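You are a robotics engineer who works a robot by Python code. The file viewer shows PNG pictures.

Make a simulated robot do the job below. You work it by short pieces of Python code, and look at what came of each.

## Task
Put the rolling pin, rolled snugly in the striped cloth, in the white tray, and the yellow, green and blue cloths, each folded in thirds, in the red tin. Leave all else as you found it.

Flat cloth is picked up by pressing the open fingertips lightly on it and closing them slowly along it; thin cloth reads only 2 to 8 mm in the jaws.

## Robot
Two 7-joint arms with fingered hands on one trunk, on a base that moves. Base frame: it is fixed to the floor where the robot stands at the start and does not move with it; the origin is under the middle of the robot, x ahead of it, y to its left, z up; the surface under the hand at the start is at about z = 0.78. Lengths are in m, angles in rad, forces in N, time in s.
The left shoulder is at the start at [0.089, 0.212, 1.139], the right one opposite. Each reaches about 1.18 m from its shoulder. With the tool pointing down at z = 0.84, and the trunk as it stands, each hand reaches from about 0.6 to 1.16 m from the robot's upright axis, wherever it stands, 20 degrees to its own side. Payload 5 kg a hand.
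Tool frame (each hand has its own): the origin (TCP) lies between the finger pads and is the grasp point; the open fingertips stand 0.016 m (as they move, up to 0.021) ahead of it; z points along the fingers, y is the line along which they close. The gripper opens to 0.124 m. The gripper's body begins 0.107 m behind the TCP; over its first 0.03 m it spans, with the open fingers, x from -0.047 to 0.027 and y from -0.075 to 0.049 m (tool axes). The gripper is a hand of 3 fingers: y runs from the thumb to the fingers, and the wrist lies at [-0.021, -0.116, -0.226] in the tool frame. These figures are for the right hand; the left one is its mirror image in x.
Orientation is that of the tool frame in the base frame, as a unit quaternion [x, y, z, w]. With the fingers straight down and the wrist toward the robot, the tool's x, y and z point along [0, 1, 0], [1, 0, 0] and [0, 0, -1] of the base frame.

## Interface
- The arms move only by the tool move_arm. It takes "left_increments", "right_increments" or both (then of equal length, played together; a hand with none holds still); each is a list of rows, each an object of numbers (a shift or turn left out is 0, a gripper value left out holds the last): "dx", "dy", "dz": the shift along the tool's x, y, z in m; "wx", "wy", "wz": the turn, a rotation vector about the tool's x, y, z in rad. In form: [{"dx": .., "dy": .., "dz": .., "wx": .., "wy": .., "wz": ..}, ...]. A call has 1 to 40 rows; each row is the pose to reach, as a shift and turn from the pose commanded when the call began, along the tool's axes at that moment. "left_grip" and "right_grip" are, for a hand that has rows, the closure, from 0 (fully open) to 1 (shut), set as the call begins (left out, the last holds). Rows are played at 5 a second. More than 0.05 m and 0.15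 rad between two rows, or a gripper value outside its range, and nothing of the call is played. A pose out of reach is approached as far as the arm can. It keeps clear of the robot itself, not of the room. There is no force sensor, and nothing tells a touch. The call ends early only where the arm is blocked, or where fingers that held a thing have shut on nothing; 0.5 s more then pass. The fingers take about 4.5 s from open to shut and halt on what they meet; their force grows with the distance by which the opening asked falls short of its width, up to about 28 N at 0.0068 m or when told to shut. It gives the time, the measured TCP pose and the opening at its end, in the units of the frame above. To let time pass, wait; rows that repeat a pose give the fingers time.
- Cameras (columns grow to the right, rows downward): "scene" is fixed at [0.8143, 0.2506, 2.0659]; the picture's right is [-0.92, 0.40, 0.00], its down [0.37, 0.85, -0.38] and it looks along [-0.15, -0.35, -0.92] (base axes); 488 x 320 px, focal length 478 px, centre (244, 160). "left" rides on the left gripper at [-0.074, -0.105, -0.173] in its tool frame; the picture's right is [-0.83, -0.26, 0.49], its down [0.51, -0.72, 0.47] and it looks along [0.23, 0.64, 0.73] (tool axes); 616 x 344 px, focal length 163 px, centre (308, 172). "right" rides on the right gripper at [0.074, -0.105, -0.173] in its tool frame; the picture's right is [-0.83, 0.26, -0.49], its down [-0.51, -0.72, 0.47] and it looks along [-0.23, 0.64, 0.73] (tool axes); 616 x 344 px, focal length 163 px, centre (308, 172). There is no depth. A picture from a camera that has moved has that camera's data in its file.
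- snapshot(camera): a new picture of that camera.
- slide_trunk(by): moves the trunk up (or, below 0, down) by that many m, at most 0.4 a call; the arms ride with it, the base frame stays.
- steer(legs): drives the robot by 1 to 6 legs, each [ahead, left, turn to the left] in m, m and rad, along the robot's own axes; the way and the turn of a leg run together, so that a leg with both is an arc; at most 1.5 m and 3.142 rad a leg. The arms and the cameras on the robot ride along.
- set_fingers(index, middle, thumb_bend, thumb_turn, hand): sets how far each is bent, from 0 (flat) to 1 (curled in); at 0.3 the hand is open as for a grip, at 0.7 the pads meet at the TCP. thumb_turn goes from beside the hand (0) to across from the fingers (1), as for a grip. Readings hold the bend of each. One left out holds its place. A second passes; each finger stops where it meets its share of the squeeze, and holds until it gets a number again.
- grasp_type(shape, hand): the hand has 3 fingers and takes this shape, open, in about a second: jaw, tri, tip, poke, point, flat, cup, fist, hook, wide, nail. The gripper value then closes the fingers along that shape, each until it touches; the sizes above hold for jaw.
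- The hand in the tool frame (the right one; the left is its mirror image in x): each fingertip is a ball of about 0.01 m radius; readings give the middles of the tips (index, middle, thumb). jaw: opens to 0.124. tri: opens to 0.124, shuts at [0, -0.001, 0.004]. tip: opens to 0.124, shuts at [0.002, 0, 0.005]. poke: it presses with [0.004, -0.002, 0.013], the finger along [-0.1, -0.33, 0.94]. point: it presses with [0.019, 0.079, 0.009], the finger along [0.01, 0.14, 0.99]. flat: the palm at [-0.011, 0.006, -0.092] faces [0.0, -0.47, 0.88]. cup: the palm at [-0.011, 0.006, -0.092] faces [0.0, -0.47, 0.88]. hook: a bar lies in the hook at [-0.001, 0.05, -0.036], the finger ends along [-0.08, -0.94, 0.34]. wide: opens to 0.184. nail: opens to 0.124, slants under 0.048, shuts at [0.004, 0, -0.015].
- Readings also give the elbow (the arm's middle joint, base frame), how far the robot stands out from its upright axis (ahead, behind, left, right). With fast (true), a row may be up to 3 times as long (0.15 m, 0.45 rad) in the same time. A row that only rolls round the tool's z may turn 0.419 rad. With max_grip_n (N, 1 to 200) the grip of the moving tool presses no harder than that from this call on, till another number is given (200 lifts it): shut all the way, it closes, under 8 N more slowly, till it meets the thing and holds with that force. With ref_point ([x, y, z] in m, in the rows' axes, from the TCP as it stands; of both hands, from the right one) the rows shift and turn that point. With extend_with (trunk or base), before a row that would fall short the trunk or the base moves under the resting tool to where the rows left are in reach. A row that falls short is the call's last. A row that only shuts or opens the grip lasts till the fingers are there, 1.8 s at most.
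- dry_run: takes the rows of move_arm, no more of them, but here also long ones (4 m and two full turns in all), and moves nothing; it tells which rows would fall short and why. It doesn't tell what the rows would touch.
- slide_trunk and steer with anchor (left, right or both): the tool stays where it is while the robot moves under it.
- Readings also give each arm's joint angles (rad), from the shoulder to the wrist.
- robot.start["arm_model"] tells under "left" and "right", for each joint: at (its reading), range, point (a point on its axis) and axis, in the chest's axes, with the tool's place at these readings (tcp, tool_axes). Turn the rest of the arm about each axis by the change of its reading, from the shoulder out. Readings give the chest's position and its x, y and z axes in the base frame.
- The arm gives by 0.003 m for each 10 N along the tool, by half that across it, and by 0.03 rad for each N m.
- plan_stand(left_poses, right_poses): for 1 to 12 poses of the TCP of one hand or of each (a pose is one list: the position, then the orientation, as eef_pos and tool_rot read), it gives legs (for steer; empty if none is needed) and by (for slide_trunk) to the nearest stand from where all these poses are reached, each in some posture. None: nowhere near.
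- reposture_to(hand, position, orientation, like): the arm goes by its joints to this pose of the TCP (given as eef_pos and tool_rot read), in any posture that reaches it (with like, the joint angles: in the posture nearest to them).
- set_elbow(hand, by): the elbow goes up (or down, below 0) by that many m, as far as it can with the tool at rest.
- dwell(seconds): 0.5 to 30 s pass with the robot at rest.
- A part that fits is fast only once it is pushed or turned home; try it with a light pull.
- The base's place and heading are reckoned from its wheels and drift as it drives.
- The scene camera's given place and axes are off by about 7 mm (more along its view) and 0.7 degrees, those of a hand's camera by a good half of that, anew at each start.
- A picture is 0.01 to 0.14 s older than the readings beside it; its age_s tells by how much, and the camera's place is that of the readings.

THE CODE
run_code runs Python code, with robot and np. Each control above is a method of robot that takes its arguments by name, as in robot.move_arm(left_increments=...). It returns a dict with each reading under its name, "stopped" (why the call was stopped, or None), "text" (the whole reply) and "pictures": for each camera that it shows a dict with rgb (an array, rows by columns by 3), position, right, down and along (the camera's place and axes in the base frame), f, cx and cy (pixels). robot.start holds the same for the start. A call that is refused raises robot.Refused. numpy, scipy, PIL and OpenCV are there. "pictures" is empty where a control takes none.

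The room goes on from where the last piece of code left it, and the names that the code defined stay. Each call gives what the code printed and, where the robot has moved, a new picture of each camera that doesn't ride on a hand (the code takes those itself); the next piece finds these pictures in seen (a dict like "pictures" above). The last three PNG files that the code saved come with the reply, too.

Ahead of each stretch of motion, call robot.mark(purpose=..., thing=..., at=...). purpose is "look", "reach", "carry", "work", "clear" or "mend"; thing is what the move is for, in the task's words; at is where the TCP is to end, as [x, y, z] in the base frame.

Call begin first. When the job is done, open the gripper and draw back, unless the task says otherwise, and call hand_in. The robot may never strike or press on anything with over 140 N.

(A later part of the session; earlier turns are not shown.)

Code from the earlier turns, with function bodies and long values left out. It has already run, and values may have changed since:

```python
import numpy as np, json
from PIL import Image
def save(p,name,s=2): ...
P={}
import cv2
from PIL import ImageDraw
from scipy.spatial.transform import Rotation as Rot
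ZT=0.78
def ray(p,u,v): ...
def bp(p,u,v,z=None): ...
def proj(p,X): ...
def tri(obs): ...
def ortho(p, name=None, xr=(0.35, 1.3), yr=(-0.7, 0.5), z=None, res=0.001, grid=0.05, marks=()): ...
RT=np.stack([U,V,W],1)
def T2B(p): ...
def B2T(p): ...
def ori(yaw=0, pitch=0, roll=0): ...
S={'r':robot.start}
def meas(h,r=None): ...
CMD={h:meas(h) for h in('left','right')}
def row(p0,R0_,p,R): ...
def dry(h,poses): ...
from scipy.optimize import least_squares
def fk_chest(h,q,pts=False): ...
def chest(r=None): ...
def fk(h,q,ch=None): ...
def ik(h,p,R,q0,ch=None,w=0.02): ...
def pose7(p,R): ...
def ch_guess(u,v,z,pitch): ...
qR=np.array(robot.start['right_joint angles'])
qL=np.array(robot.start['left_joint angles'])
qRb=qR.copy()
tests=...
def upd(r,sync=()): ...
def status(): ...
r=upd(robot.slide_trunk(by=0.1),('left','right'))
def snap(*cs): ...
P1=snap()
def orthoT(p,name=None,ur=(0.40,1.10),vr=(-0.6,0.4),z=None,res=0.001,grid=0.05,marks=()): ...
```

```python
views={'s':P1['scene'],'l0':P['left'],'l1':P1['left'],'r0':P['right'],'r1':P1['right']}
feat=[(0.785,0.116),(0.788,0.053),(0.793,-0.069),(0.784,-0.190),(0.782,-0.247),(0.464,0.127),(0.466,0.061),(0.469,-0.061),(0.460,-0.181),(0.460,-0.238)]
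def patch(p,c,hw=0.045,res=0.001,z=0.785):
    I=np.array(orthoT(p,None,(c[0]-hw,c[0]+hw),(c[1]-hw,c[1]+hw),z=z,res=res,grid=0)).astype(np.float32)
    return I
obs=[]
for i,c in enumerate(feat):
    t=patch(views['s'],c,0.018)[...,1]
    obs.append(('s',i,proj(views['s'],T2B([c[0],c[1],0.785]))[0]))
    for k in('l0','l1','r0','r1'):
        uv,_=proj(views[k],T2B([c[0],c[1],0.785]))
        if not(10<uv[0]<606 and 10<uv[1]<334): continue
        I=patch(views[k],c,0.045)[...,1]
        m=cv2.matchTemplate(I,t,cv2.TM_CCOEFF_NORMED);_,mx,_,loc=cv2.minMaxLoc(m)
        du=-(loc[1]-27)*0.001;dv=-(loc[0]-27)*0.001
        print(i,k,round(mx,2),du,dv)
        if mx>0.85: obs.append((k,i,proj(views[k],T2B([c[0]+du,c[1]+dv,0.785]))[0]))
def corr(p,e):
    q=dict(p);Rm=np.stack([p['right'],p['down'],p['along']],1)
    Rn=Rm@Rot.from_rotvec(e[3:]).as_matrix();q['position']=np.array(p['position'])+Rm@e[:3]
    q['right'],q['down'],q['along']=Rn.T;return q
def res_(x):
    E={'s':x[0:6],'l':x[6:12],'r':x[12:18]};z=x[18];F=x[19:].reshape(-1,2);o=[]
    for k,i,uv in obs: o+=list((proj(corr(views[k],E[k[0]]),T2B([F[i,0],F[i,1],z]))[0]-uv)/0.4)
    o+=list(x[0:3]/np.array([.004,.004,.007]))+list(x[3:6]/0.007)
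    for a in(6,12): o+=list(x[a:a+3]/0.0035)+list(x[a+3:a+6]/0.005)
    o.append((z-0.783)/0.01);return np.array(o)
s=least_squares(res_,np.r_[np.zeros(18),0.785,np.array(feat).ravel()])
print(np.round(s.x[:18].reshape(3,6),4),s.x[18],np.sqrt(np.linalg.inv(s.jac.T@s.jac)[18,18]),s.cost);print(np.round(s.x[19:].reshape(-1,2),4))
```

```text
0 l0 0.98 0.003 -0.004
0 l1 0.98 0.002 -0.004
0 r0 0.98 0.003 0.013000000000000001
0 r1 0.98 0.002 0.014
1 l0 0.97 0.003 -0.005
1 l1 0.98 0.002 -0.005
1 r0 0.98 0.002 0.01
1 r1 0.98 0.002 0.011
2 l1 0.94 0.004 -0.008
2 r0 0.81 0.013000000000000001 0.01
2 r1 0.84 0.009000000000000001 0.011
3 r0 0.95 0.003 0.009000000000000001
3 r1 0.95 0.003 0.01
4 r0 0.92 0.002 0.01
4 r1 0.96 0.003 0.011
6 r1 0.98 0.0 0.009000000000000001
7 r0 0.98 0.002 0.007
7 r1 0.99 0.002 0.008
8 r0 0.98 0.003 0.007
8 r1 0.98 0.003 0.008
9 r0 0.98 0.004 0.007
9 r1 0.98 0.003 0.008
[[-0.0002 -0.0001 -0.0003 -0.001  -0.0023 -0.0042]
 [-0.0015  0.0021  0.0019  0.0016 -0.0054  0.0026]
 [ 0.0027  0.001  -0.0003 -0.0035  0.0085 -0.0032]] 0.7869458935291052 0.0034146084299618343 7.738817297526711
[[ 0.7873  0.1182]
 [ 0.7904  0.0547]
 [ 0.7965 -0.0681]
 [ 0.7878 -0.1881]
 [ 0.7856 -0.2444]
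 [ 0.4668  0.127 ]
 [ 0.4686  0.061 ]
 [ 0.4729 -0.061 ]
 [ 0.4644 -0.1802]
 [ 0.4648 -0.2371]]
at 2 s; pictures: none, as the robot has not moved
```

```python
ECAM={'scene':s.x[0:6].copy(),'left':s.x[6:12].copy(),'right':s.x[12:18].copy()}
def snap(*cs):
    return {c:corr(robot.snapshot(camera=c)['pictures'][c],ECAM[c]) for c in (cs or ('scene','left','right'))}
ZT=0.784
tests=[('pin90',[0.61,-0.407,0.80],ori(90)),('near',[0.48,-0.17,0.795],ori(0)),('drape',[0.63,-0.17,0.82],ori(0,-20)),('flat',[0.47,-0.06,0.79],ori(0,28)),('tray',[0.85,-0.25,0.82],ori(0)),('tin',[0.98,-0.39,0.80],ori(0)),('tin80',[0.98,-0.38,0.80],ori(80)),('tin60',[0.98,-0.38,0.80],ori(60)),('high',[0.6,-0.2,1.15],ori(0,30))]
testsL=[('near',[0.48,0.06,0.795],ori(0)),('yel',[0.55,0.27,0.80],ori(0)),('blue',[0.95,0.15,0.80],ori(0)),('tin',[0.98,-0.1,0.80],ori(0)),('tin-80',[0.98,-0.1,0.80],ori(-80)),('tin-60',[0.98,-0.1,0.80],ori(-60))]
for b in(0.04,0.07,0.10):
    ch=ch_guess(0.0554-b,-0.12,1.245,27.5);print('back',b)
    for h,ts,q0 in(('right',tests,qRb),('left',testsL,qL)):
      for n,p,R in ts:
        q,e,er=ik(h,T2B(p),R,q0,ch);print('   ',h,n,np.round(q,2),round(e,3),round(er,2),'elb',np.round(B2T(fk(h,q,ch)[2][3]),2))
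```

```text
back 0.04
    right pin90 [ 0.97  0.83 -0.47  1.7   1.53 -1.49 -1.11] 0.0 0.0 elb [ 0.22 -0.67  0.96]
    right near [ 0.91  0.62 -0.97  2.36  0.15 -1.72  1.11] 0.0 0.0 elb [ 0.22 -0.58  0.87]
    right drape [ 1.26  0.5  -0.91  1.87  0.69 -1.75  0.95] 0.0 0.0 elb [ 0.35 -0.54  0.94]
    right flat [ 0.78  0.42 -1.23  2.27 -0.66 -1.58  1.17] 0.0 0.0 elb [ 0.18 -0.5   0.81]
    right tray [ 1.34  0.47 -0.84  1.48  0.49 -1.3   0.7 ] 0.0 0.0 elb [ 0.38 -0.53  0.97]
    right tin [ 1.5   0.41 -0.77  0.89  0.66 -1.01  0.3 ] 0.0 0.0 elb [ 0.43 -0.5   1.02]
    right tin80 [ 1.76  0.21 -0.64  0.16  1.32 -1.26 -1.65] 0.024 0.15 elb [ 0.49 -0.41  1.13]
    right tin60 [ 1.75  0.2  -0.43  0.16  1.11 -1.16 -1.35] 0.009 0.05 elb [ 0.49 -0.41  1.13]
    right high [ 1.48  0.61 -0.81  2.46  0.29 -1.87  1.03] 0.001 0.0 elb [ 0.39 -0.59  1.04]
    left near [ 0.69  0.87 -0.67  2.42  0.29 -1.5   1.  ] 0.0 0.0 elb [0.13 0.44 0.92]
    left yel [ 0.85  1.38 -0.78  2.17  0.65 -0.91  0.99] 0.0 0.0 elb [0.1  0.56 1.14]
    left blue [ 1.4   0.42 -0.64  1.05  0.57 -1.1   0.31] 0.0 0.0 elb [0.4  0.27 0.99]
    left tin [ 1.53  0.08 -0.79  0.81  0.38 -1.08  0.54] 0.0 0.0 elb [0.46 0.1  1.02]
    left tin-80 [ 1.76 -0.04 -0.63  0.16  1.24 -1.14 -1.44] 0.021 0.12 elb [0.5  0.05 1.13]
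    left tin-60 [ 1.75 -0.05 -0.49  0.17  1.03 -1.04 -1.11] 0.005 0.03 elb [0.5  0.05 1.12]
back 0.07
    right pin90 [ 1.04  0.78 -0.49  1.61  1.51 -1.52 -1.14] 0.0 0.0 elb [ 0.22 -0.66  0.95]
    right near [ 0.95  0.61 -0.95  2.3   0.18 -1.69  1.09] 0.0 0.0 elb [ 0.21 -0.58  0.88]
    right drape [ 1.29  0.48 -0.91  1.79  0.69 -1.72  0.91] 0.0 0.0 elb [ 0.34 -0.53  0.95]
    right flat [ 0.81  0.42 -1.2   2.23 -0.6  -1.55  1.17] 0.0 0.0 elb [ 0.16 -0.5   0.81]
    right tray [ 1.38  0.43 -0.84  1.37  0.5  -1.26  0.66] 0.0 0.0 elb [ 0.37 -0.51  0.98]
    right tin [ 1.57  0.33 -0.77  0.69  0.68 -0.94  0.22] 0.0 0.0 elb [ 0.42 -0.46  1.05]
    right tin80 [ 1.77  0.2  -0.62  0.16  1.3  -1.19 -1.65] 0.037 0.22 elb [ 0.47 -0.41  1.13]
    right tin60 [ 1.75  0.19 -0.37  0.16  1.05 -1.09 -1.36] 0.021 0.12 elb [ 0.46 -0.41  1.13]
    right high [ 1.48  0.61 -0.8   2.4   0.28 -1.81  1.  ] 0.0 0.0 elb [ 0.36 -0.58  1.04]
    left near [ 0.73  0.84 -0.66  2.35  0.31 -1.5   0.96] 0.0 0.0 elb [0.11 0.43 0.92]
    left yel [ 0.75  1.27 -0.6   2.1   0.69 -0.99  0.85] 0.0 0.0 elb [0.07 0.54 1.09]
    left blue [ 1.46  0.37 -0.65  0.89  0.57 -1.04  0.25] 0.0 0.0 elb [0.4  0.24 1.01]
    left tin [ 1.61  0.   -0.77  0.58  0.4  -0.98  0.48] 0.0 0.0 elb [0.45 0.07 1.06]
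    left tin-80 [ 1.77 -0.03 -0.77  0.16  1.38 -1.06 -1.45] 0.033 0.19 elb [0.47 0.05 1.13]
    left tin-60 [ 1.76 -0.05 -0.61  0.16  1.15 -0.96 -1.12] 0.018 0.1 elb [0.47 0.05 1.13]
back 0.1
    right pin90 [ 1.1   0.74 -0.51  1.52  1.5  -1.54 -1.18] 0.0 0.0 elb [ 0.21 -0.64  0.96]
    right near [ 0.98  0.59 -0.94  2.24  0.21 -1.66  1.07] 0.0 0.0 elb [ 0.19 -0.58  0.88]
    right drape [ 1.32  0.45 -0.91  1.7   0.7  -1.7   0.87] 0.0 0.0 elb [ 0.32 -0.51  0.96]
    right flat [ 0.85  0.41 -1.17  2.19 -0.56 -1.52  1.17] 0.0 0.0 elb [ 0.15 -0.49  0.82]
    right tray [ 1.42  0.39 -0.84  1.26  0.51 -1.21  0.61] 0.0 0.0 elb [ 0.35 -0.49  0.99]
    right tin [ 1.69  0.2  -0.74  0.35  0.72 -0.83  0.05] 0.0 0.0 elb [ 0.43 -0.4   1.09]
    right tin80 [ 1.76  0.19 -0.58  0.16  1.26 -1.13 -1.66] 0.049 0.29 elb [ 0.44 -0.4   1.13]
    right tin60 [ 1.75  0.18 -0.38  0.16  1.05 -1.02 -1.36] 0.034 0.19 elb [ 0.43 -0.4   1.13]
    right high [ 1.48  0.6  -0.79  2.33  0.28 -1.75  0.98] 0.0 0.0 elb [ 0.33 -0.58  1.04]
    left near [ 0.78  0.81 -0.65  2.29  0.34 -1.49  0.92] 0.0 0.0 elb [0.1  0.42 0.91]
    left yel [ 0.59  0.96 -0.22  2.04  0.67 -1.2   0.54] 0.0 0.0 elb [0.04 0.48 0.96]
    left blue [ 1.55  0.3  -0.64  0.69  0.59 -0.97  0.17] 0.0 0.0 elb [0.39 0.21 1.04]
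    left tin [ 1.75 -0.13 -0.7   0.17  0.43 -0.77  0.35] 0.004 0.02 elb [0.43 0.01 1.12]
    left tin-80 [ 1.77 -0.03 -0.82  0.16  1.44 -0.99 -1.46] 0.047 0.26 elb [0.44 0.05 1.13]
    left tin-60 [ 1.76 -0.04 -0.67  0.16  1.21 -0.88 -1.13] 0.032 0.17 elb [0.44 0.05 1.13]
at 2 s; pictures: none, as the robot has not moved
```

```python
robot.mark(purpose='reach',thing='rolling pin',at=[float(x) for x in T2B([0.61,-0.407,0.80])])
r=upd(robot.steer(legs=[[-0.080,-0.095,-0.157]]),('left','right'));print(r['text'])
P2=snap()
orthoT(P2['scene'],'o1.png');orthoT(P2['left'],'o2.png');orthoT(P2['right'],'o3.png')
status()
```

```text
clock: 3.8
left_eef_pos: [0.7708, -0.0393, 1.0324]
left_tool_rot: [0.763, 0.646, -0.003, 0.0]
left_grip_width: 0.1238
left_shape: jaw
left_bend: [0.3, 0.3, 0.3, 0.97]
left_fingertips: [[-0.0087, 0.0713, 0.0043], [0.0159, 0.0719, 0.0047], [0.0005, -0.0722, 0.0017]]
left_joint angles: [1.356, 0.415, -0.431, 1.726, 0.487, -1.754, 0.463]
left_elbow: [0.4041, 0.2291, 0.977]
right_eef_pos: [0.4251, -0.5532, 1.1167]
right_tool_rot: [0.76, 0.65, 0.002, 0.003]
right_grip_width: 0.1238
right_shape: jaw
right_bend: [0.3, 0.3, 0.3, 0.97]
right_fingertips: [[0.0093, 0.071, 0.0044], [-0.0165, 0.0715, 0.0041], [0.0, -0.0719, 0.0018]]
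right_joint angles: [1.145, 1.372, -0.309, 2.292, -1.915, 1.487, -2.377]
right_elbow: [-0.0332, -0.7841, 1.174]
trunk travel left (down, up): [-0.431, 0.133]
robot x, y, heading: [-0.087, -0.0885, -0.159]
stands out: [0.94, 0.26, 0.48, 0.77]
chest position: [-0.0345, -0.0979, 1.2453]
chest axes: [[0.8766, -0.1412, -0.46], [0.1595, 0.9872, 0.001], [0.454, -0.0742, 0.8879]]
left T [0.7679 0.0777 1.0324] err(T) [0. 0. 0.] rot err [0. 0. 0.] w 0.1238 q [1.356, 0.415, -0.431, 1.726, 0.487, -1.754, 0.463] elbow [0.365 0.288 0.977]
right T [ 0.5039 -0.4825  1.1167] err(T) [0. 0. 0.] rot err [0. 0. 0.] w 0.1238 q [1.145, 1.372, -0.309, 2.292, -1.915, 1.487, -2.377] elbow [ 0.086 -0.78   1.174]
t 3.8
at 4 s; pictures: scene, o1.png, o2.png, o3.png
```

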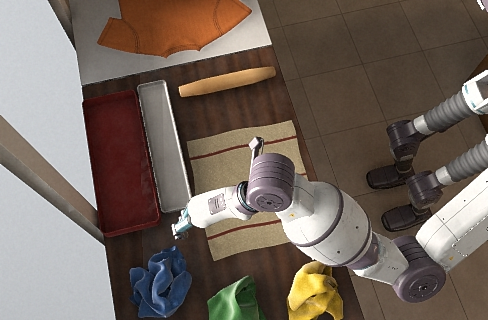

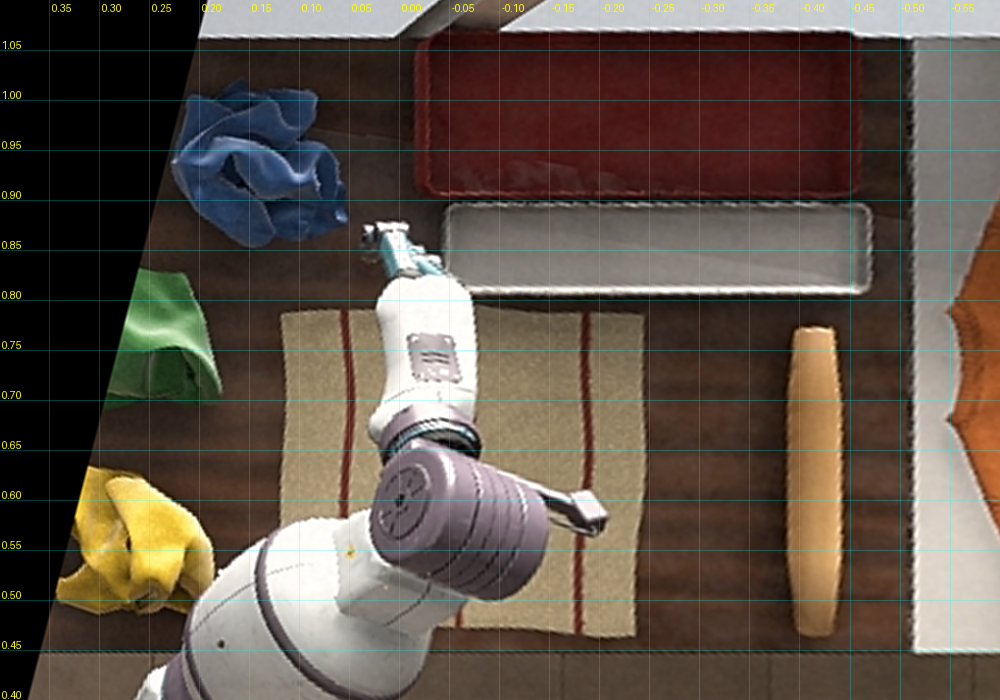

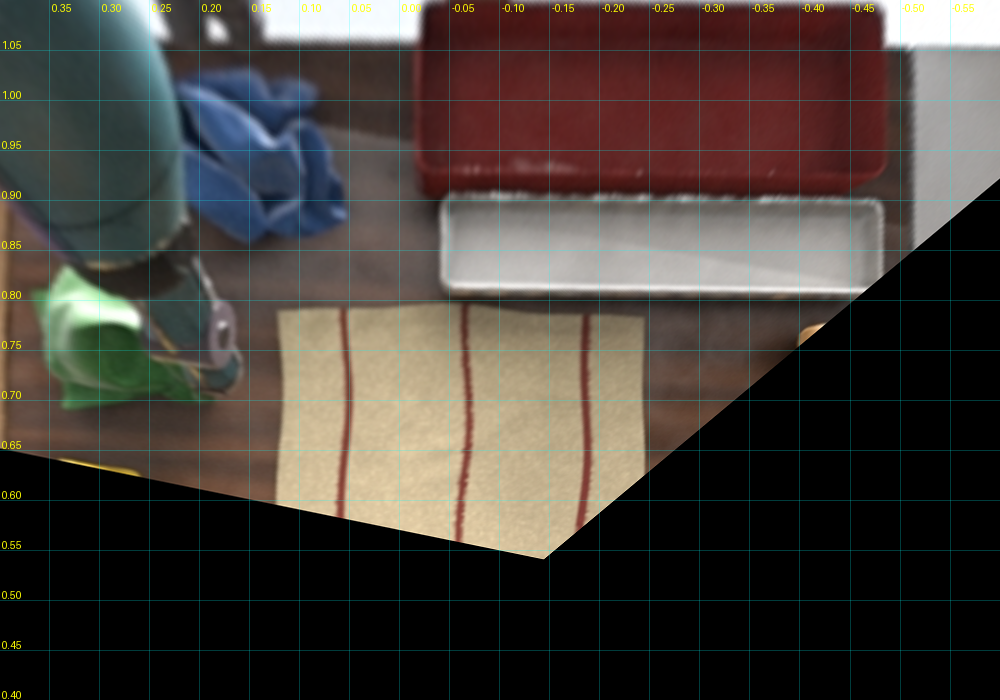

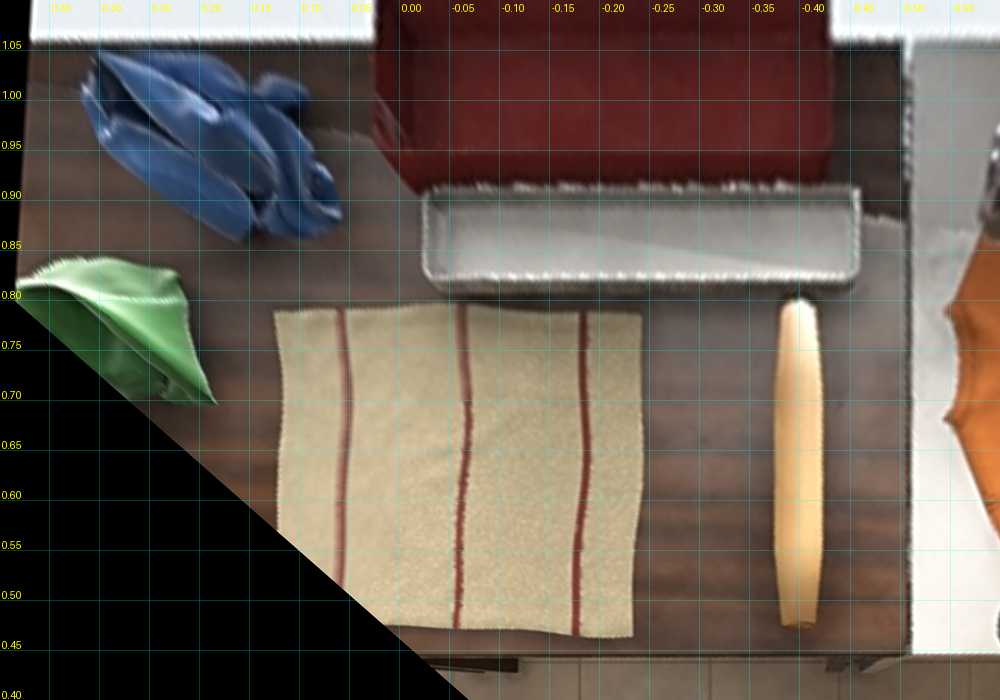

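```python
from scipy.interpolate import CubicHermiteSpline, PchipInterpolator
def build(wps,v=0.16,w=0.5,dur=None,hold=0):
    # wps: {hand:[(pT,R) or None,...]} ; smooth path through the waypoints
    n=len(next(iter(wps.values())));Y={}
    for h,L in wps.items():
        p0,Ra=CMD[h];y=[np.zeros(6)];
        for e in L:
            if e is None: y.append(y[-1]);continue
            p,R=e
            rv=y[-1][3:] if R is None else Rot.from_matrix(Ra.T@R).as_rotvec()
            y.append(np.r_[T2B(p)-p0,rv])
        Y[h]=np.array(y)
    vv=np.broadcast_to(v,(n,))
    d=np.array([max(max(np.linalg.norm(Y[h][i+1,:3]-Y[h][i,:3])/vv[i],np.linalg.norm(Y[h][i+1,3:]-Y[h][i,3:])/w) for h in Y) for i in range(n)]) if dur is None else np.array(dur,float)
    d=np.maximum(d,0.15);t=np.r_[0,np.cumsum(d)];N=max(1,int(np.ceil(t[-1]/0.2-1e-6)))
    while True:
        ts=np.linspace(0,t[-1],N+1);out={};ok=True
        for h in Y:
            y=np.c_[Y[h][:,:3]@RT,Y[h][:,3:]]
            dy=PchipInterpolator(t,y).derivative()(t)
            dy[0]=0.5*(y[1]-y[0])/d[0];dy[-1]=0.3*(y[-1]-y[-2])/d[-1]
            z=CubicHermiteSpline(t,y,dy)(ts);z[:,:3]=z[:,:3]@RT.T
            Rs=Rot.from_rotvec(z[:,3:])
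            if np.linalg.norm(np.diff(z[:,:3],axis=0),axis=1).max()>0.049 or (Rs[:-1].inv()*Rs[1:]).magnitude().max()>0.147: ok=False
            p0,Ra=CMD[h];out[h]=[(p0+a[:3],Ra@Rot.from_rotvec(a[3:]).as_matrix()) for a in z[1:]]
            out[h]+=[out[h][-1]]*hold
        if ok: return out
        N+=1
def play(out,grip={},dry=False,**kw):
    n=len(next(iter(out.values())));r=None
    for a in range(0,n,40):
        args={h+'_increments':[row(*CMD[h],p,R) for p,R in out[h][a:a+40]] for h in out}
        if dry:
            t=robot.dry_run(**args)['text'];print(n,'rows:',t);return t
        for h in grip: args[h+'_grip']=float(grip[h])
        r=upd(robot.move_arm(**args,**kw))
        for h in out: CMD[h]=out[h][a:a+40][-1]
        if r.get('stopped'):
            print(r['text']);break
    return r
def go(L=None,R=None,gl=None,gr=None,v=0.16,w=0.5,dur=None,hold=0,dry=False,**kw):
    wps={};grip={}
    if L is not None: wps['left']=L
    if R is not None: wps['right']=R
    if gl is not None: grip['left']=gl
    if gr is not None: grip['right']=gr
    return play(build(wps,v,w,dur,hold),grip,dry,**kw)
def G(width): return float(np.clip(1-width/0.124,0,1))
def mark(p,t,at): robot.mark(purpose=p,thing=t,at=[float(x) for x in T2B(at)])
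tp=[0.623,-0.3995,0.95]
q,e,er=ik('right',T2B(tp),ori(90),np.array([1.1,0.8,-0.5,1.7,1.5,-1.5,-1.1]));print(q,e,er)
mark('reach','rolling pin',[0.623,-0.3995,0.814])
p7=pose7(T2B(tp),ori(90))
r=upd(robot.reposture_to(hand='right',position=p7[:3],orientation=p7[3:],like=[float(x) for x in q]));CMD['right']=(T2B(tp),ori(90))
status();print(r['text'][-300:])
P3=snap('right');save(P3['right'],'right.png');orthoT(P3['right'],'o3.png',z=0.808,marks=[tp])
```

```text
[ 1.24902803  0.80911802 -0.48481597  1.63964266  1.62028097 -1.67826977
 -1.0016208 ] 2.607471474812695e-06 3.134954349533648e-05
left T [0.7687 0.0789 1.0315] err(T) [ 0.8  1.1 -0.9] rot err [0. 0. 0.] w 0.1238 q [1.356, 0.415, -0.431, 1.726, 0.487, -1.754, 0.463] elbow [0.365 0.288 0.977]
right T [ 0.6231 -0.3989  0.9502] err(T) [0.1 0.6 0.2] rot err [-0.004 -0.002 -0.002] w 0.1238 q [1.239, 0.801, -0.464, 1.642, 1.614, -1.689, -1.004] elbow [ 0.256 -0.647  1.008]
t 10.1
t_elbow: [0.1549, -0.6778, 1.008]
trunk travel left (down, up): [-0.431, 0.133]
robot x, y, heading: [-0.087, -0.0886, -0.159]
stands out: [0.94, 0.26, 0.48, 0.64]
chest position: [-0.0326, -0.0972, 1.2449]
chest axes: [[0.8759, -0.1413, -0.4613], [0.1592, 0.9872, 0.0001], [0.4554, -0.0735, 0.8872]]
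at 10 s; pictures: scene, right.png, o3.png
```

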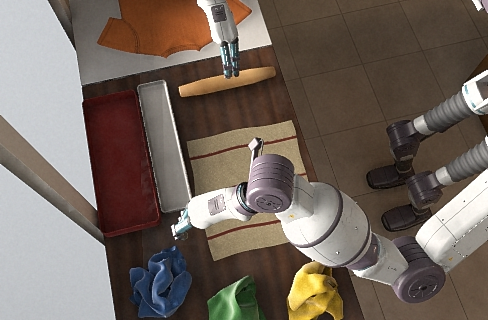

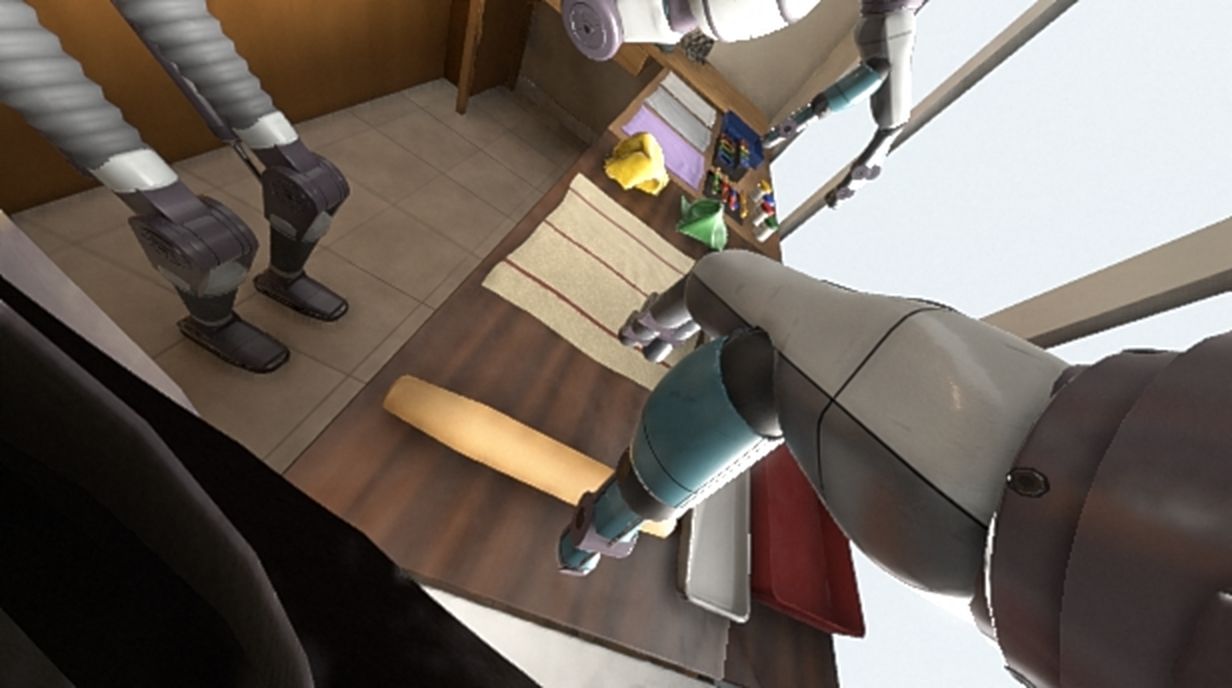

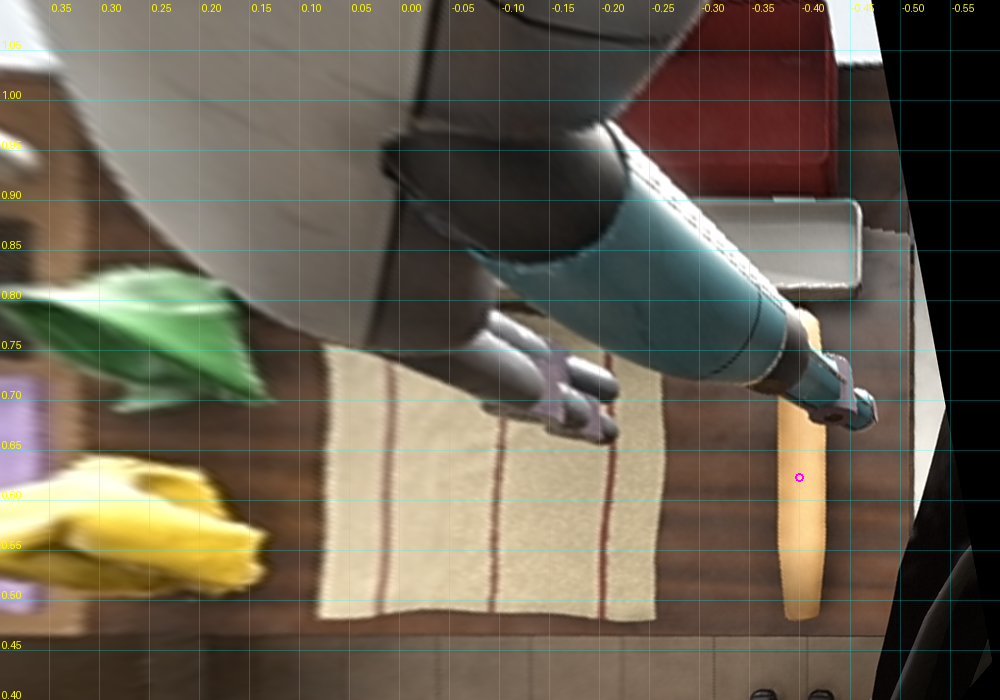

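```python
mark('reach','rolling pin',[0.627,-0.401,0.814])
go(R=[([0.627,-0.401,0.86],ori(90)),([0.627,-0.401,0.814],ori(90))],gr=G(0.078),v=[0.14,0.07]);status();print(S['r']['right_fingertips'])
r=go(R=[None],gr=1,max_grip_n=20);status();print(S['r']['right_fingertips'],S['r']['right_bend'])
P3=snap('right');save(P3['right'],'right.png')
```

```text
left T [0.7669 0.0809 1.0323] err(T) [-1.   3.2 -0.1] rot err [0. 0. 0.] w 0.1238 q [1.356, 0.415, -0.431, 1.726, 0.487, -1.754, 0.463] elbow [0.365 0.288 0.977]
right T [ 0.6273 -0.3948  0.8269] err(T) [ 0.3  6.2 12.9] rot err [-0.043 -0.013 -0.006] w 0.0806 q [1.1, 0.77, -0.494, 1.546, 1.566, -1.545, -1.182] elbow [ 0.228 -0.636  0.965]
t 12.0
[[0.0087, 0.0529, 0.0034], [-0.015, 0.0526, 0.0043], [0.0, -0.0491, 0.0045]]
left T [0.7685 0.079  1.0321] err(T) [ 0.6  1.2 -0.3] rot err [0. 0. 0.] w 0.1238 q [1.358, 0.415, -0.431, 1.726, 0.487, -1.754, 0.463] elbow [0.365 0.288 0.977]
right T [ 0.6271 -0.4008  0.8148] err(T) [0.1 0.2 0.8] rot err [-0.004 -0.002 -0.002] w 0.0474 q [1.101, 0.771, -0.511, 1.546, 1.531, -1.545, -1.171] elbow [ 0.228 -0.636  0.965]
t 14.4
[[0.0077, 0.0378, 0.0053], [-0.0148, 0.0391, 0.0041], [0.0013, -0.0194, 0.0017]] [0.52, 0.52, 0.61, 1.0]
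at 14 s; pictures: scene, right.png
```

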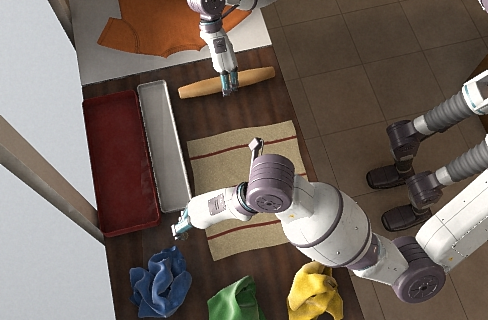

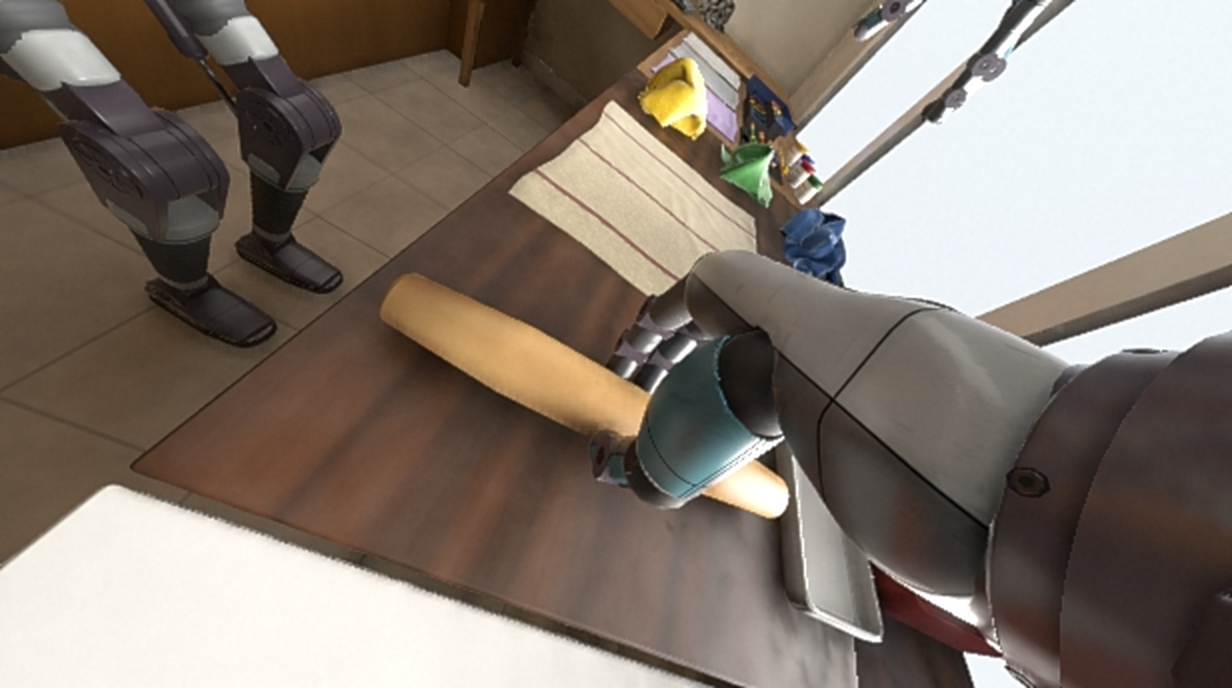

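```python
print(S['r']['text'][-400:])
LOG=[]
def upd(r,sync=()):
    S['r']=r;LOG.append({k:v for k,v in r.items() if k!='pictures'})
    for h in sync: CMD[h]=meas(h)
    if r.get('stopped'): print('STOPPED:',r['stopped'])
    return r
P4=snap()
def crop(p,box,name=None,s=4,pts=()):
    I=Image.fromarray(p['rgb']).crop(box).resize(((box[2]-box[0])*s,(box[3]-box[1])*s),Image.BICUBIC);D=ImageDraw.Draw(I)
    for x in range((box[0]+19)//20*20,box[2],20): D.line([((x-box[0])*s,0),((x-box[0])*s,6)],fill=(255,255,0));D.text(((x-box[0])*s+2,6),str(x),fill=(255,255,0))
    for y in range((box[1]+19)//20*20,box[3],20): D.line([(0,(y-box[1])*s),(6,(y-box[1])*s)],fill=(255,255,0));D.text((8,(y-box[1])*s-4),str(y),fill=(255,255,0))
    for X in pts:
        uv,_=proj(p,X);c=(uv-box[:2])*s;D.ellipse([c[0]-2,c[1]-2,c[0]+2,c[1]+2],fill=(255,0,255))
    if name:I.save(name)
    return I
def tips(h,r=None):
    p,R=meas(h,r);return [p+R@np.array(t) for t in (r or S['r'])[h+'_fingertips']]
crop(P4['right'],(170,110,430,290),'c1.png',5,tips('right'))
print(B2T(P4['right']['position']))
orthoT(P4['right'],'o3.png',ur=(0.43,0.83),vr=(-0.55,-0.25),z=0.808,res=0.0005,grid=0.02)
orthoT(P4['scene'],'o1.png',ur=(0.43,0.83),vr=(-0.55,-0.25),z=0.808,res=0.0005,grid=0.02)
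```

```text
1.546, 1.531, -1.545, -1.171]
right_elbow: [0.129, -0.6629, 0.9651]
right joints allow a turn about the tool's z of: [2.618, -2.094]
trunk travel left (down, up): [-0.431, 0.133]
robot x, y, heading: [-0.0871, -0.0886, -0.159]
stands out: [0.94, 0.26, 0.48, 0.63]
chest position: [-0.0331, -0.0968, 1.2449]
chest axes: [[0.876, -0.1413, -0.4612], [0.1593, 0.9872, -0.0001], [0.4553, -0.0734, 0.8873]]
[ 0.55598501 -0.5063722   0.9888551 ]
at 14 s; pictures: c1.png, o3.png, o1.png
```

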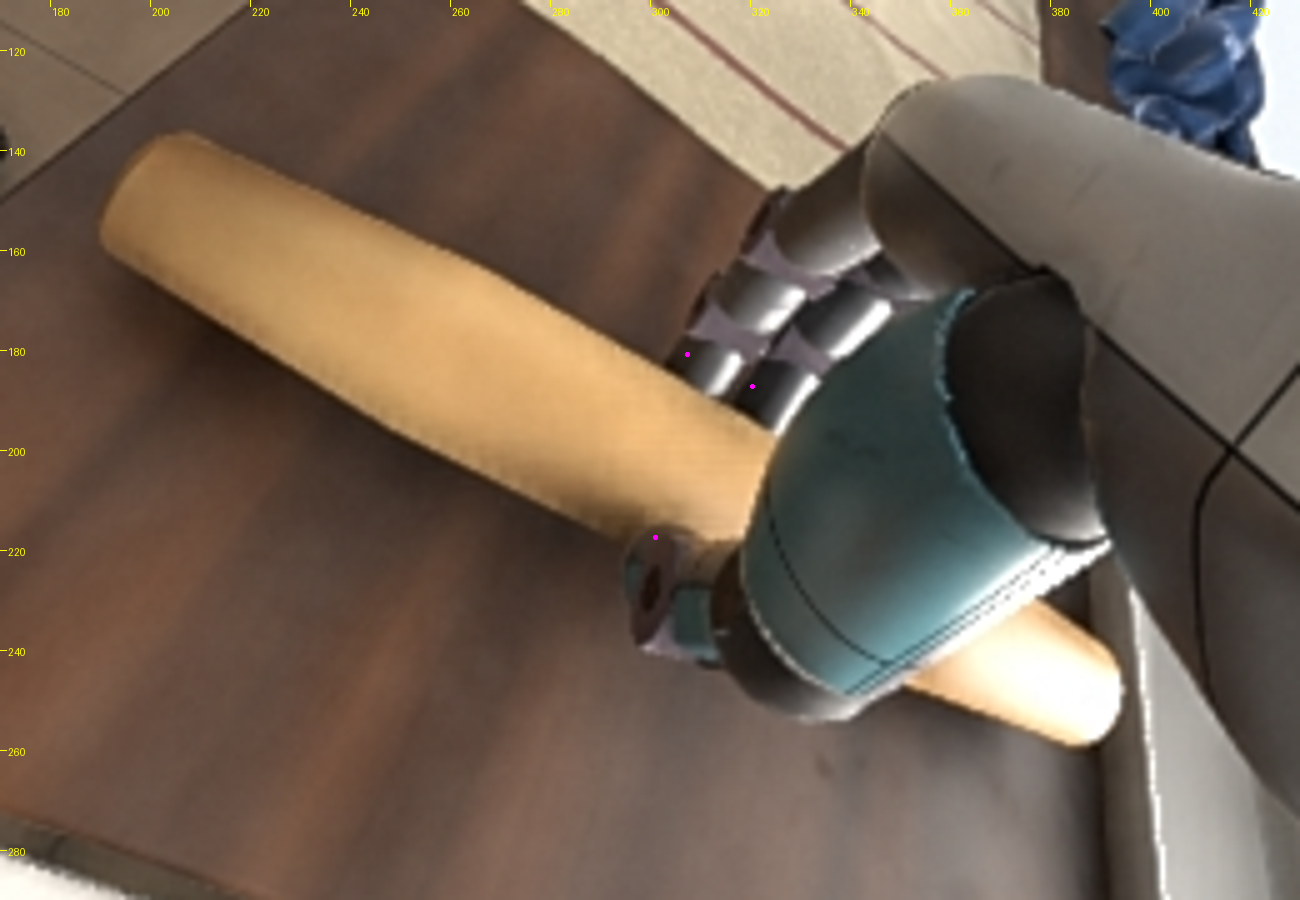

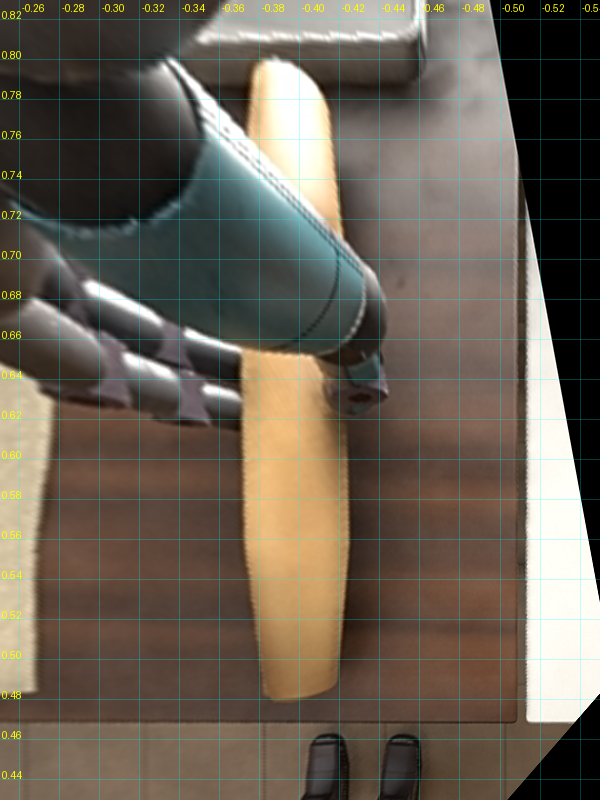

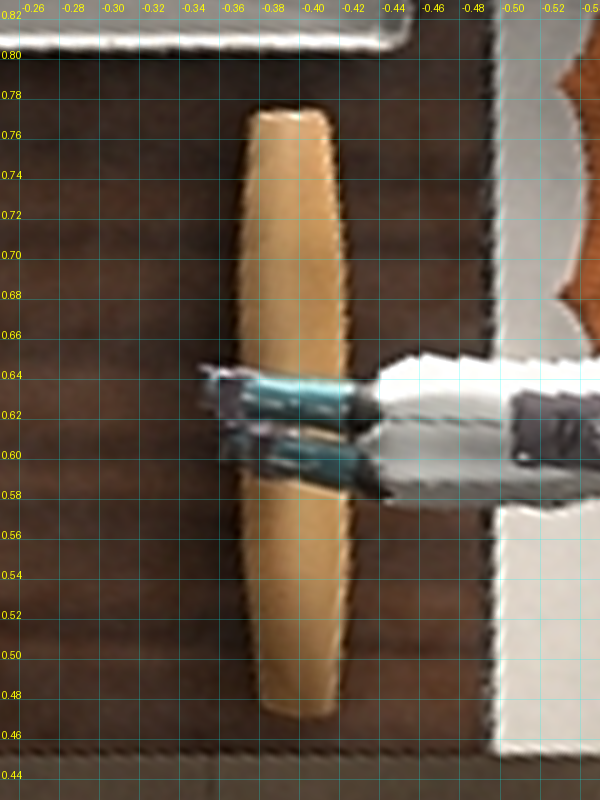

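```python
crop(P['right'],(260,130,380,300),'c1.png',5,tips('right',robot.start))
crop(P['left'],(240,130,360,300),'c2.png',5,tips('left',robot.start))
crop(P4['right'],(340,0,520,90),'c3.png',7,tips('left'))
```

```text
at 14 s; pictures: c1.png, c2.png, c3.png
```

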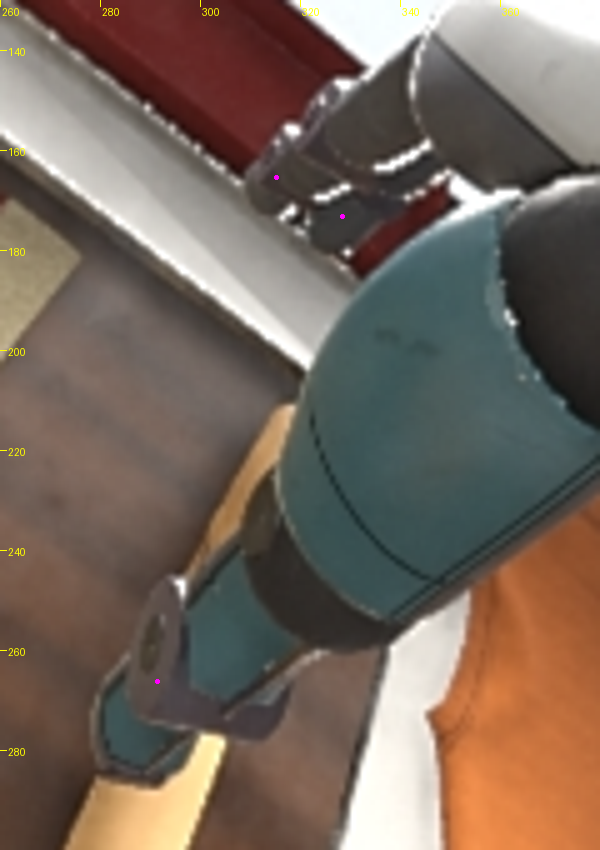

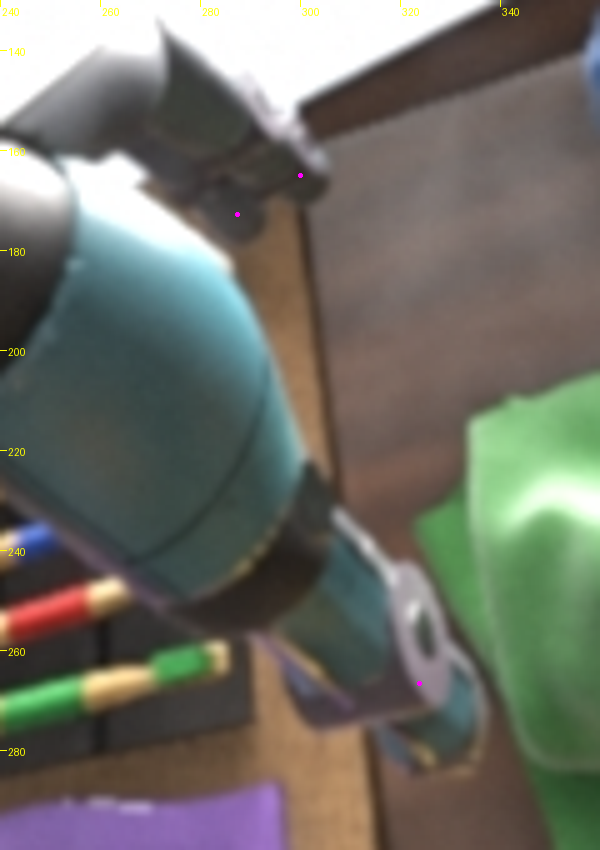

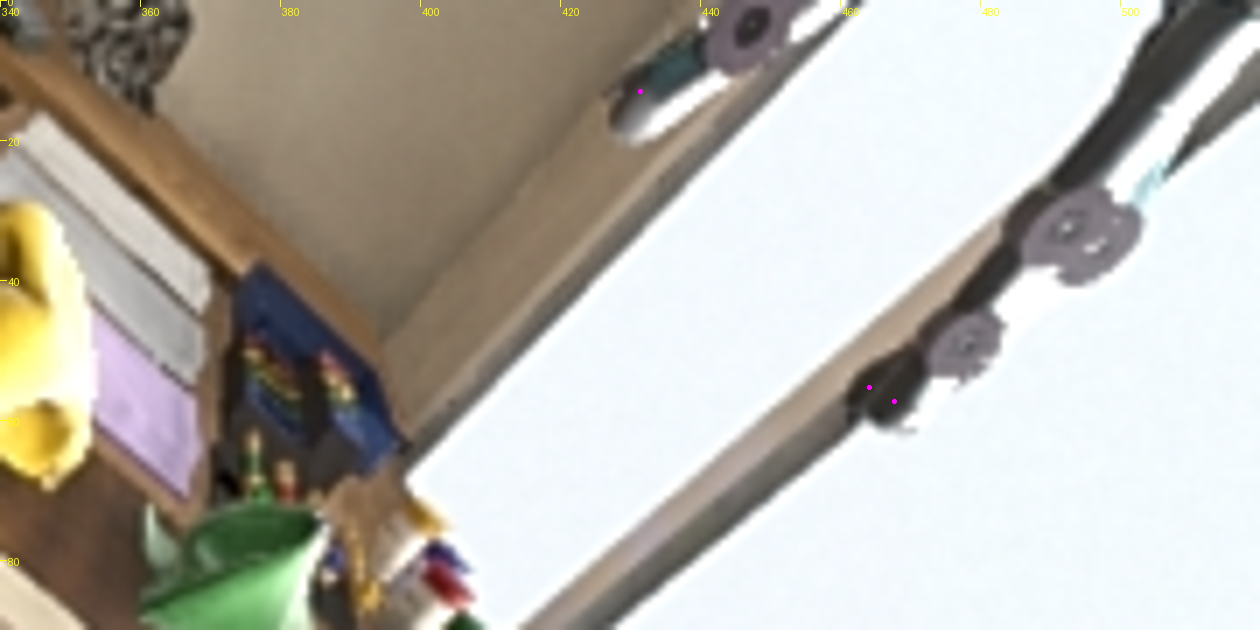

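```python
mark('carry','rolling pin',[0.596,-0.050,0.816])
path=[([0.627,-0.399,0.845],ori(90)),([0.615,-0.23,0.865],ori(48)),([0.596,-0.050,0.835],ori(0))]
go(R=path,v=[0.06,0.16,0.16],dry=True)
go(R=path,v=[0.06,0.16,0.16]);status();print(S['r']['right_fingertips'])
P4=snap()
orthoT(P4['right'],'o3.png',ur=(0.42,0.85),vr=(-0.3,0.2),z=0.787,res=0.0006,grid=0.05)
orthoT(P4['right'],'o2.png',ur=(0.42,0.85),vr=(-0.3,0.2),z=0.827,res=0.0006,grid=0.05)
save(P4['right'],'right.png')
```

```text
19 rows: every row is in reach
right fingertips at the last pose, as now bent (base frame): [[0.62, -0.137, 0.83], [0.618, -0.16, 0.831], [0.562, -0.136, 0.834]]
STOPPED: stopped in row 4 (right hand): the held thing left the tool; the commanded pose is now the measured one
clock: 15.5
left_eef_pos: [0.7717, -0.038, 1.0318]
left_tool_rot: [0.763, 0.646, -0.003, 0.0]
left_grip_width: 0.1238
left_shape: jaw
left_bend: [0.3, 0.3, 0.3, 0.97]
left_fingertips: [[-0.0087, 0.0713, 0.0043], [0.0159, 0.0719, 0.0047], [0.0005, -0.0722, 0.0017]]
left_joint angles: [1.358, 0.415, -0.431, 1.726, 0.487, -1.754, 0.463]
left_elbow: [0.4041, 0.2291, 0.977]
right_eef_pos: [0.5606, -0.4801, 0.8501]
right_tool_rot: [0.091, 0.996, 0.0, 0.002]
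right_grip_width: 0.0274
right_shape: jaw
right_bend: [0.6, 0.58, 0.65, 1.0]
right_fingertips: [[0.0083, 0.0251, 0.0052], [-0.0153, 0.0289, 0.0044], [-0.0001, -0.0158, 0.003]]
right_joint angles: [1.127, 0.778, -0.501, 1.6, 1.532, -1.56, -1.084]
right_elbow: [0.134, -0.666, 0.9731]
right joints allow a turn about the tool's z of: [2.443, -2.269]
trunk travel left (down, up): [-0.43, 0.133]
robot x, y, heading: [-0.0871, -0.0886, -0.159]
stands out: [0.94, 0.26, 0.48, 0.63]
chest position: [-0.033, -0.0966, 1.2449]
chest axes: [[0.8759, -0.1414, -0.4612], [0.1592, 0.9872, -0.0003], [0.4554, -0.0732, 0.8873]]
stopped in row 4 (right hand): the held thing left the tool; the commanded pose is now the measured one
left T [0.7686 0.0792 1.0318] err(T) [ 0.7  1.4 -0.6] rot err [0. 0. 0.] w 0.1238 q [1.358, 0.415, -0.431, 1.726, 0.487, -1.754, 0.463] elbow [0.365 0.288 0.977]
right T [ 0.6268 -0.3898  0.8501] err(T) [  30.8 -339.8   15.1] rot err [-0.003 -0.003 -1.54 ] w 0.0274 q [1.127, 0.778, -0.501, 1.6, 1.532, -1.56, -1.084] elbow [ 0.233 -0.638  0.973]
t 15.5
[[0.0083, 0.0251, 0.0052], [-0.0153, 0.0289, 0.0044], [-0.0001, -0.0158, 0.003]]
at 16 s; pictures: scene, o3.png, o2.png, right.png
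```

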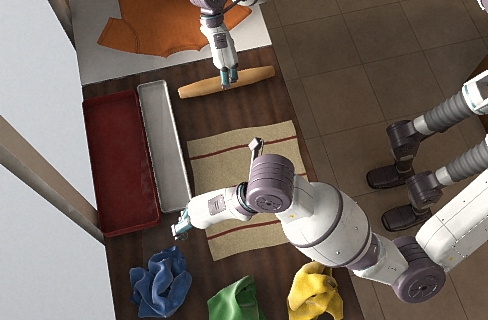

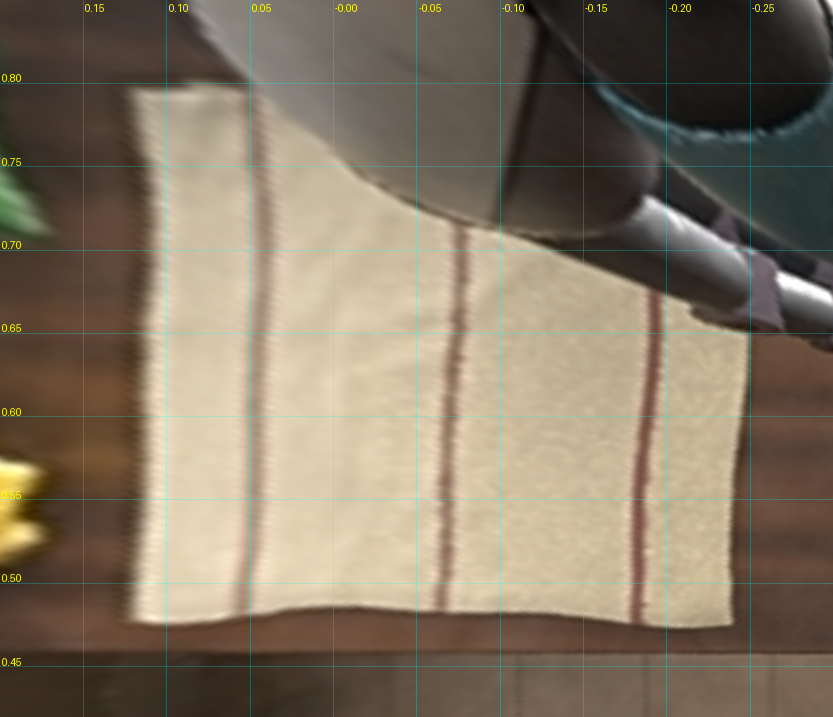

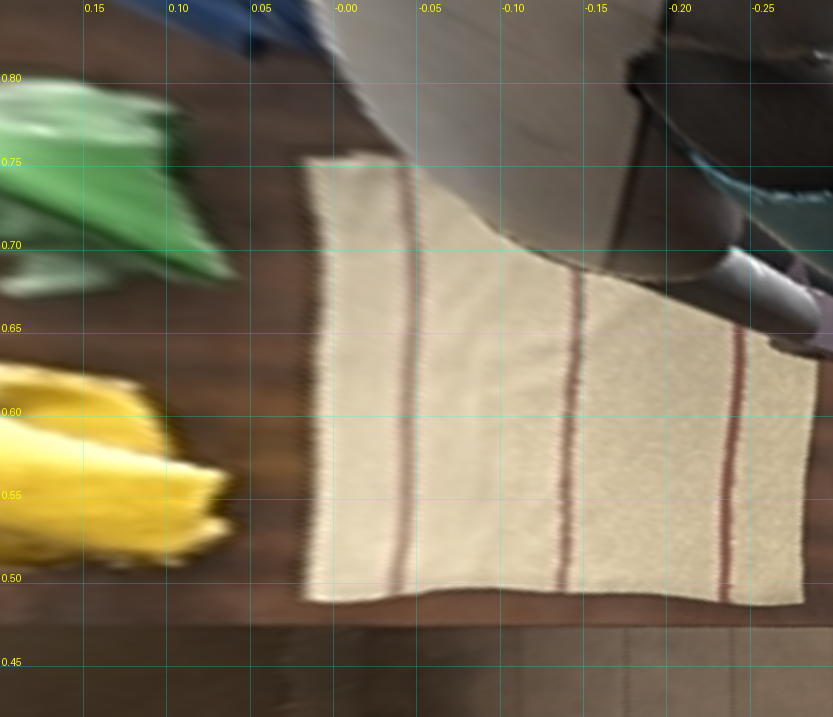

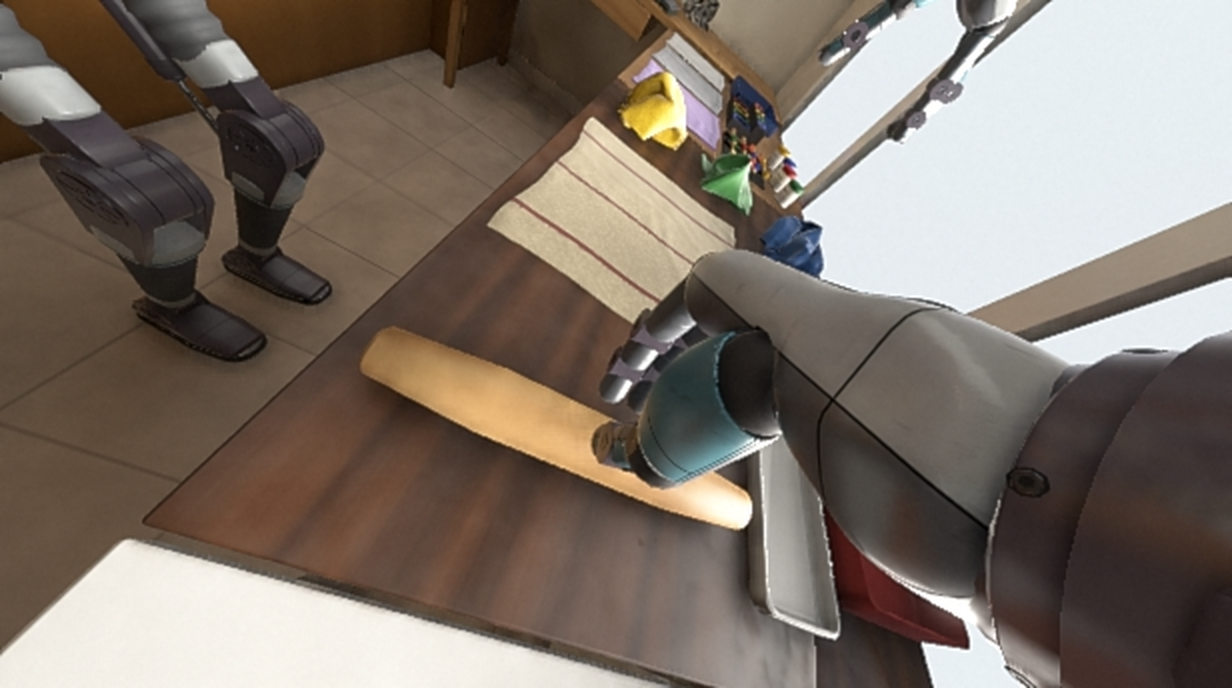

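```python
def play(out,grip={},dry=False,**kw):
    n=len(next(iter(out.values())));r=None
    for a in range(0,n,40):
        args={h+'_increments':[row(*CMD[h],p,R) for p,R in out[h][a:a+40]] for h in out}
        if dry:
            t=robot.dry_run(**args)['text'];print(n,'rows:',t.split('\n')[0] if 'every row' in t else t);return t
        for h in grip: args[h+'_grip']=float(grip[h])
        r=upd(robot.move_arm(**args,**kw))
        for h in out: CMD[h]=out[h][a:a+40][-1]
        if r.get('stopped'):
            for h in out: CMD[h]=meas(h)
            break
    return r
CMD['right']=meas('right')
P4=snap()
orthoT(P4['right'],'o3.png',ur=(0.43,0.83),vr=(-0.55,-0.25),z=0.806,res=0.0005,grid=0.02)
orthoT(P4['scene'],'o1.png',ur=(0.43,0.83),vr=(-0.55,-0.25),z=0.806,res=0.0005,grid=0.02)
```

```text
at 16 s; pictures: o3.png, o1.png
```

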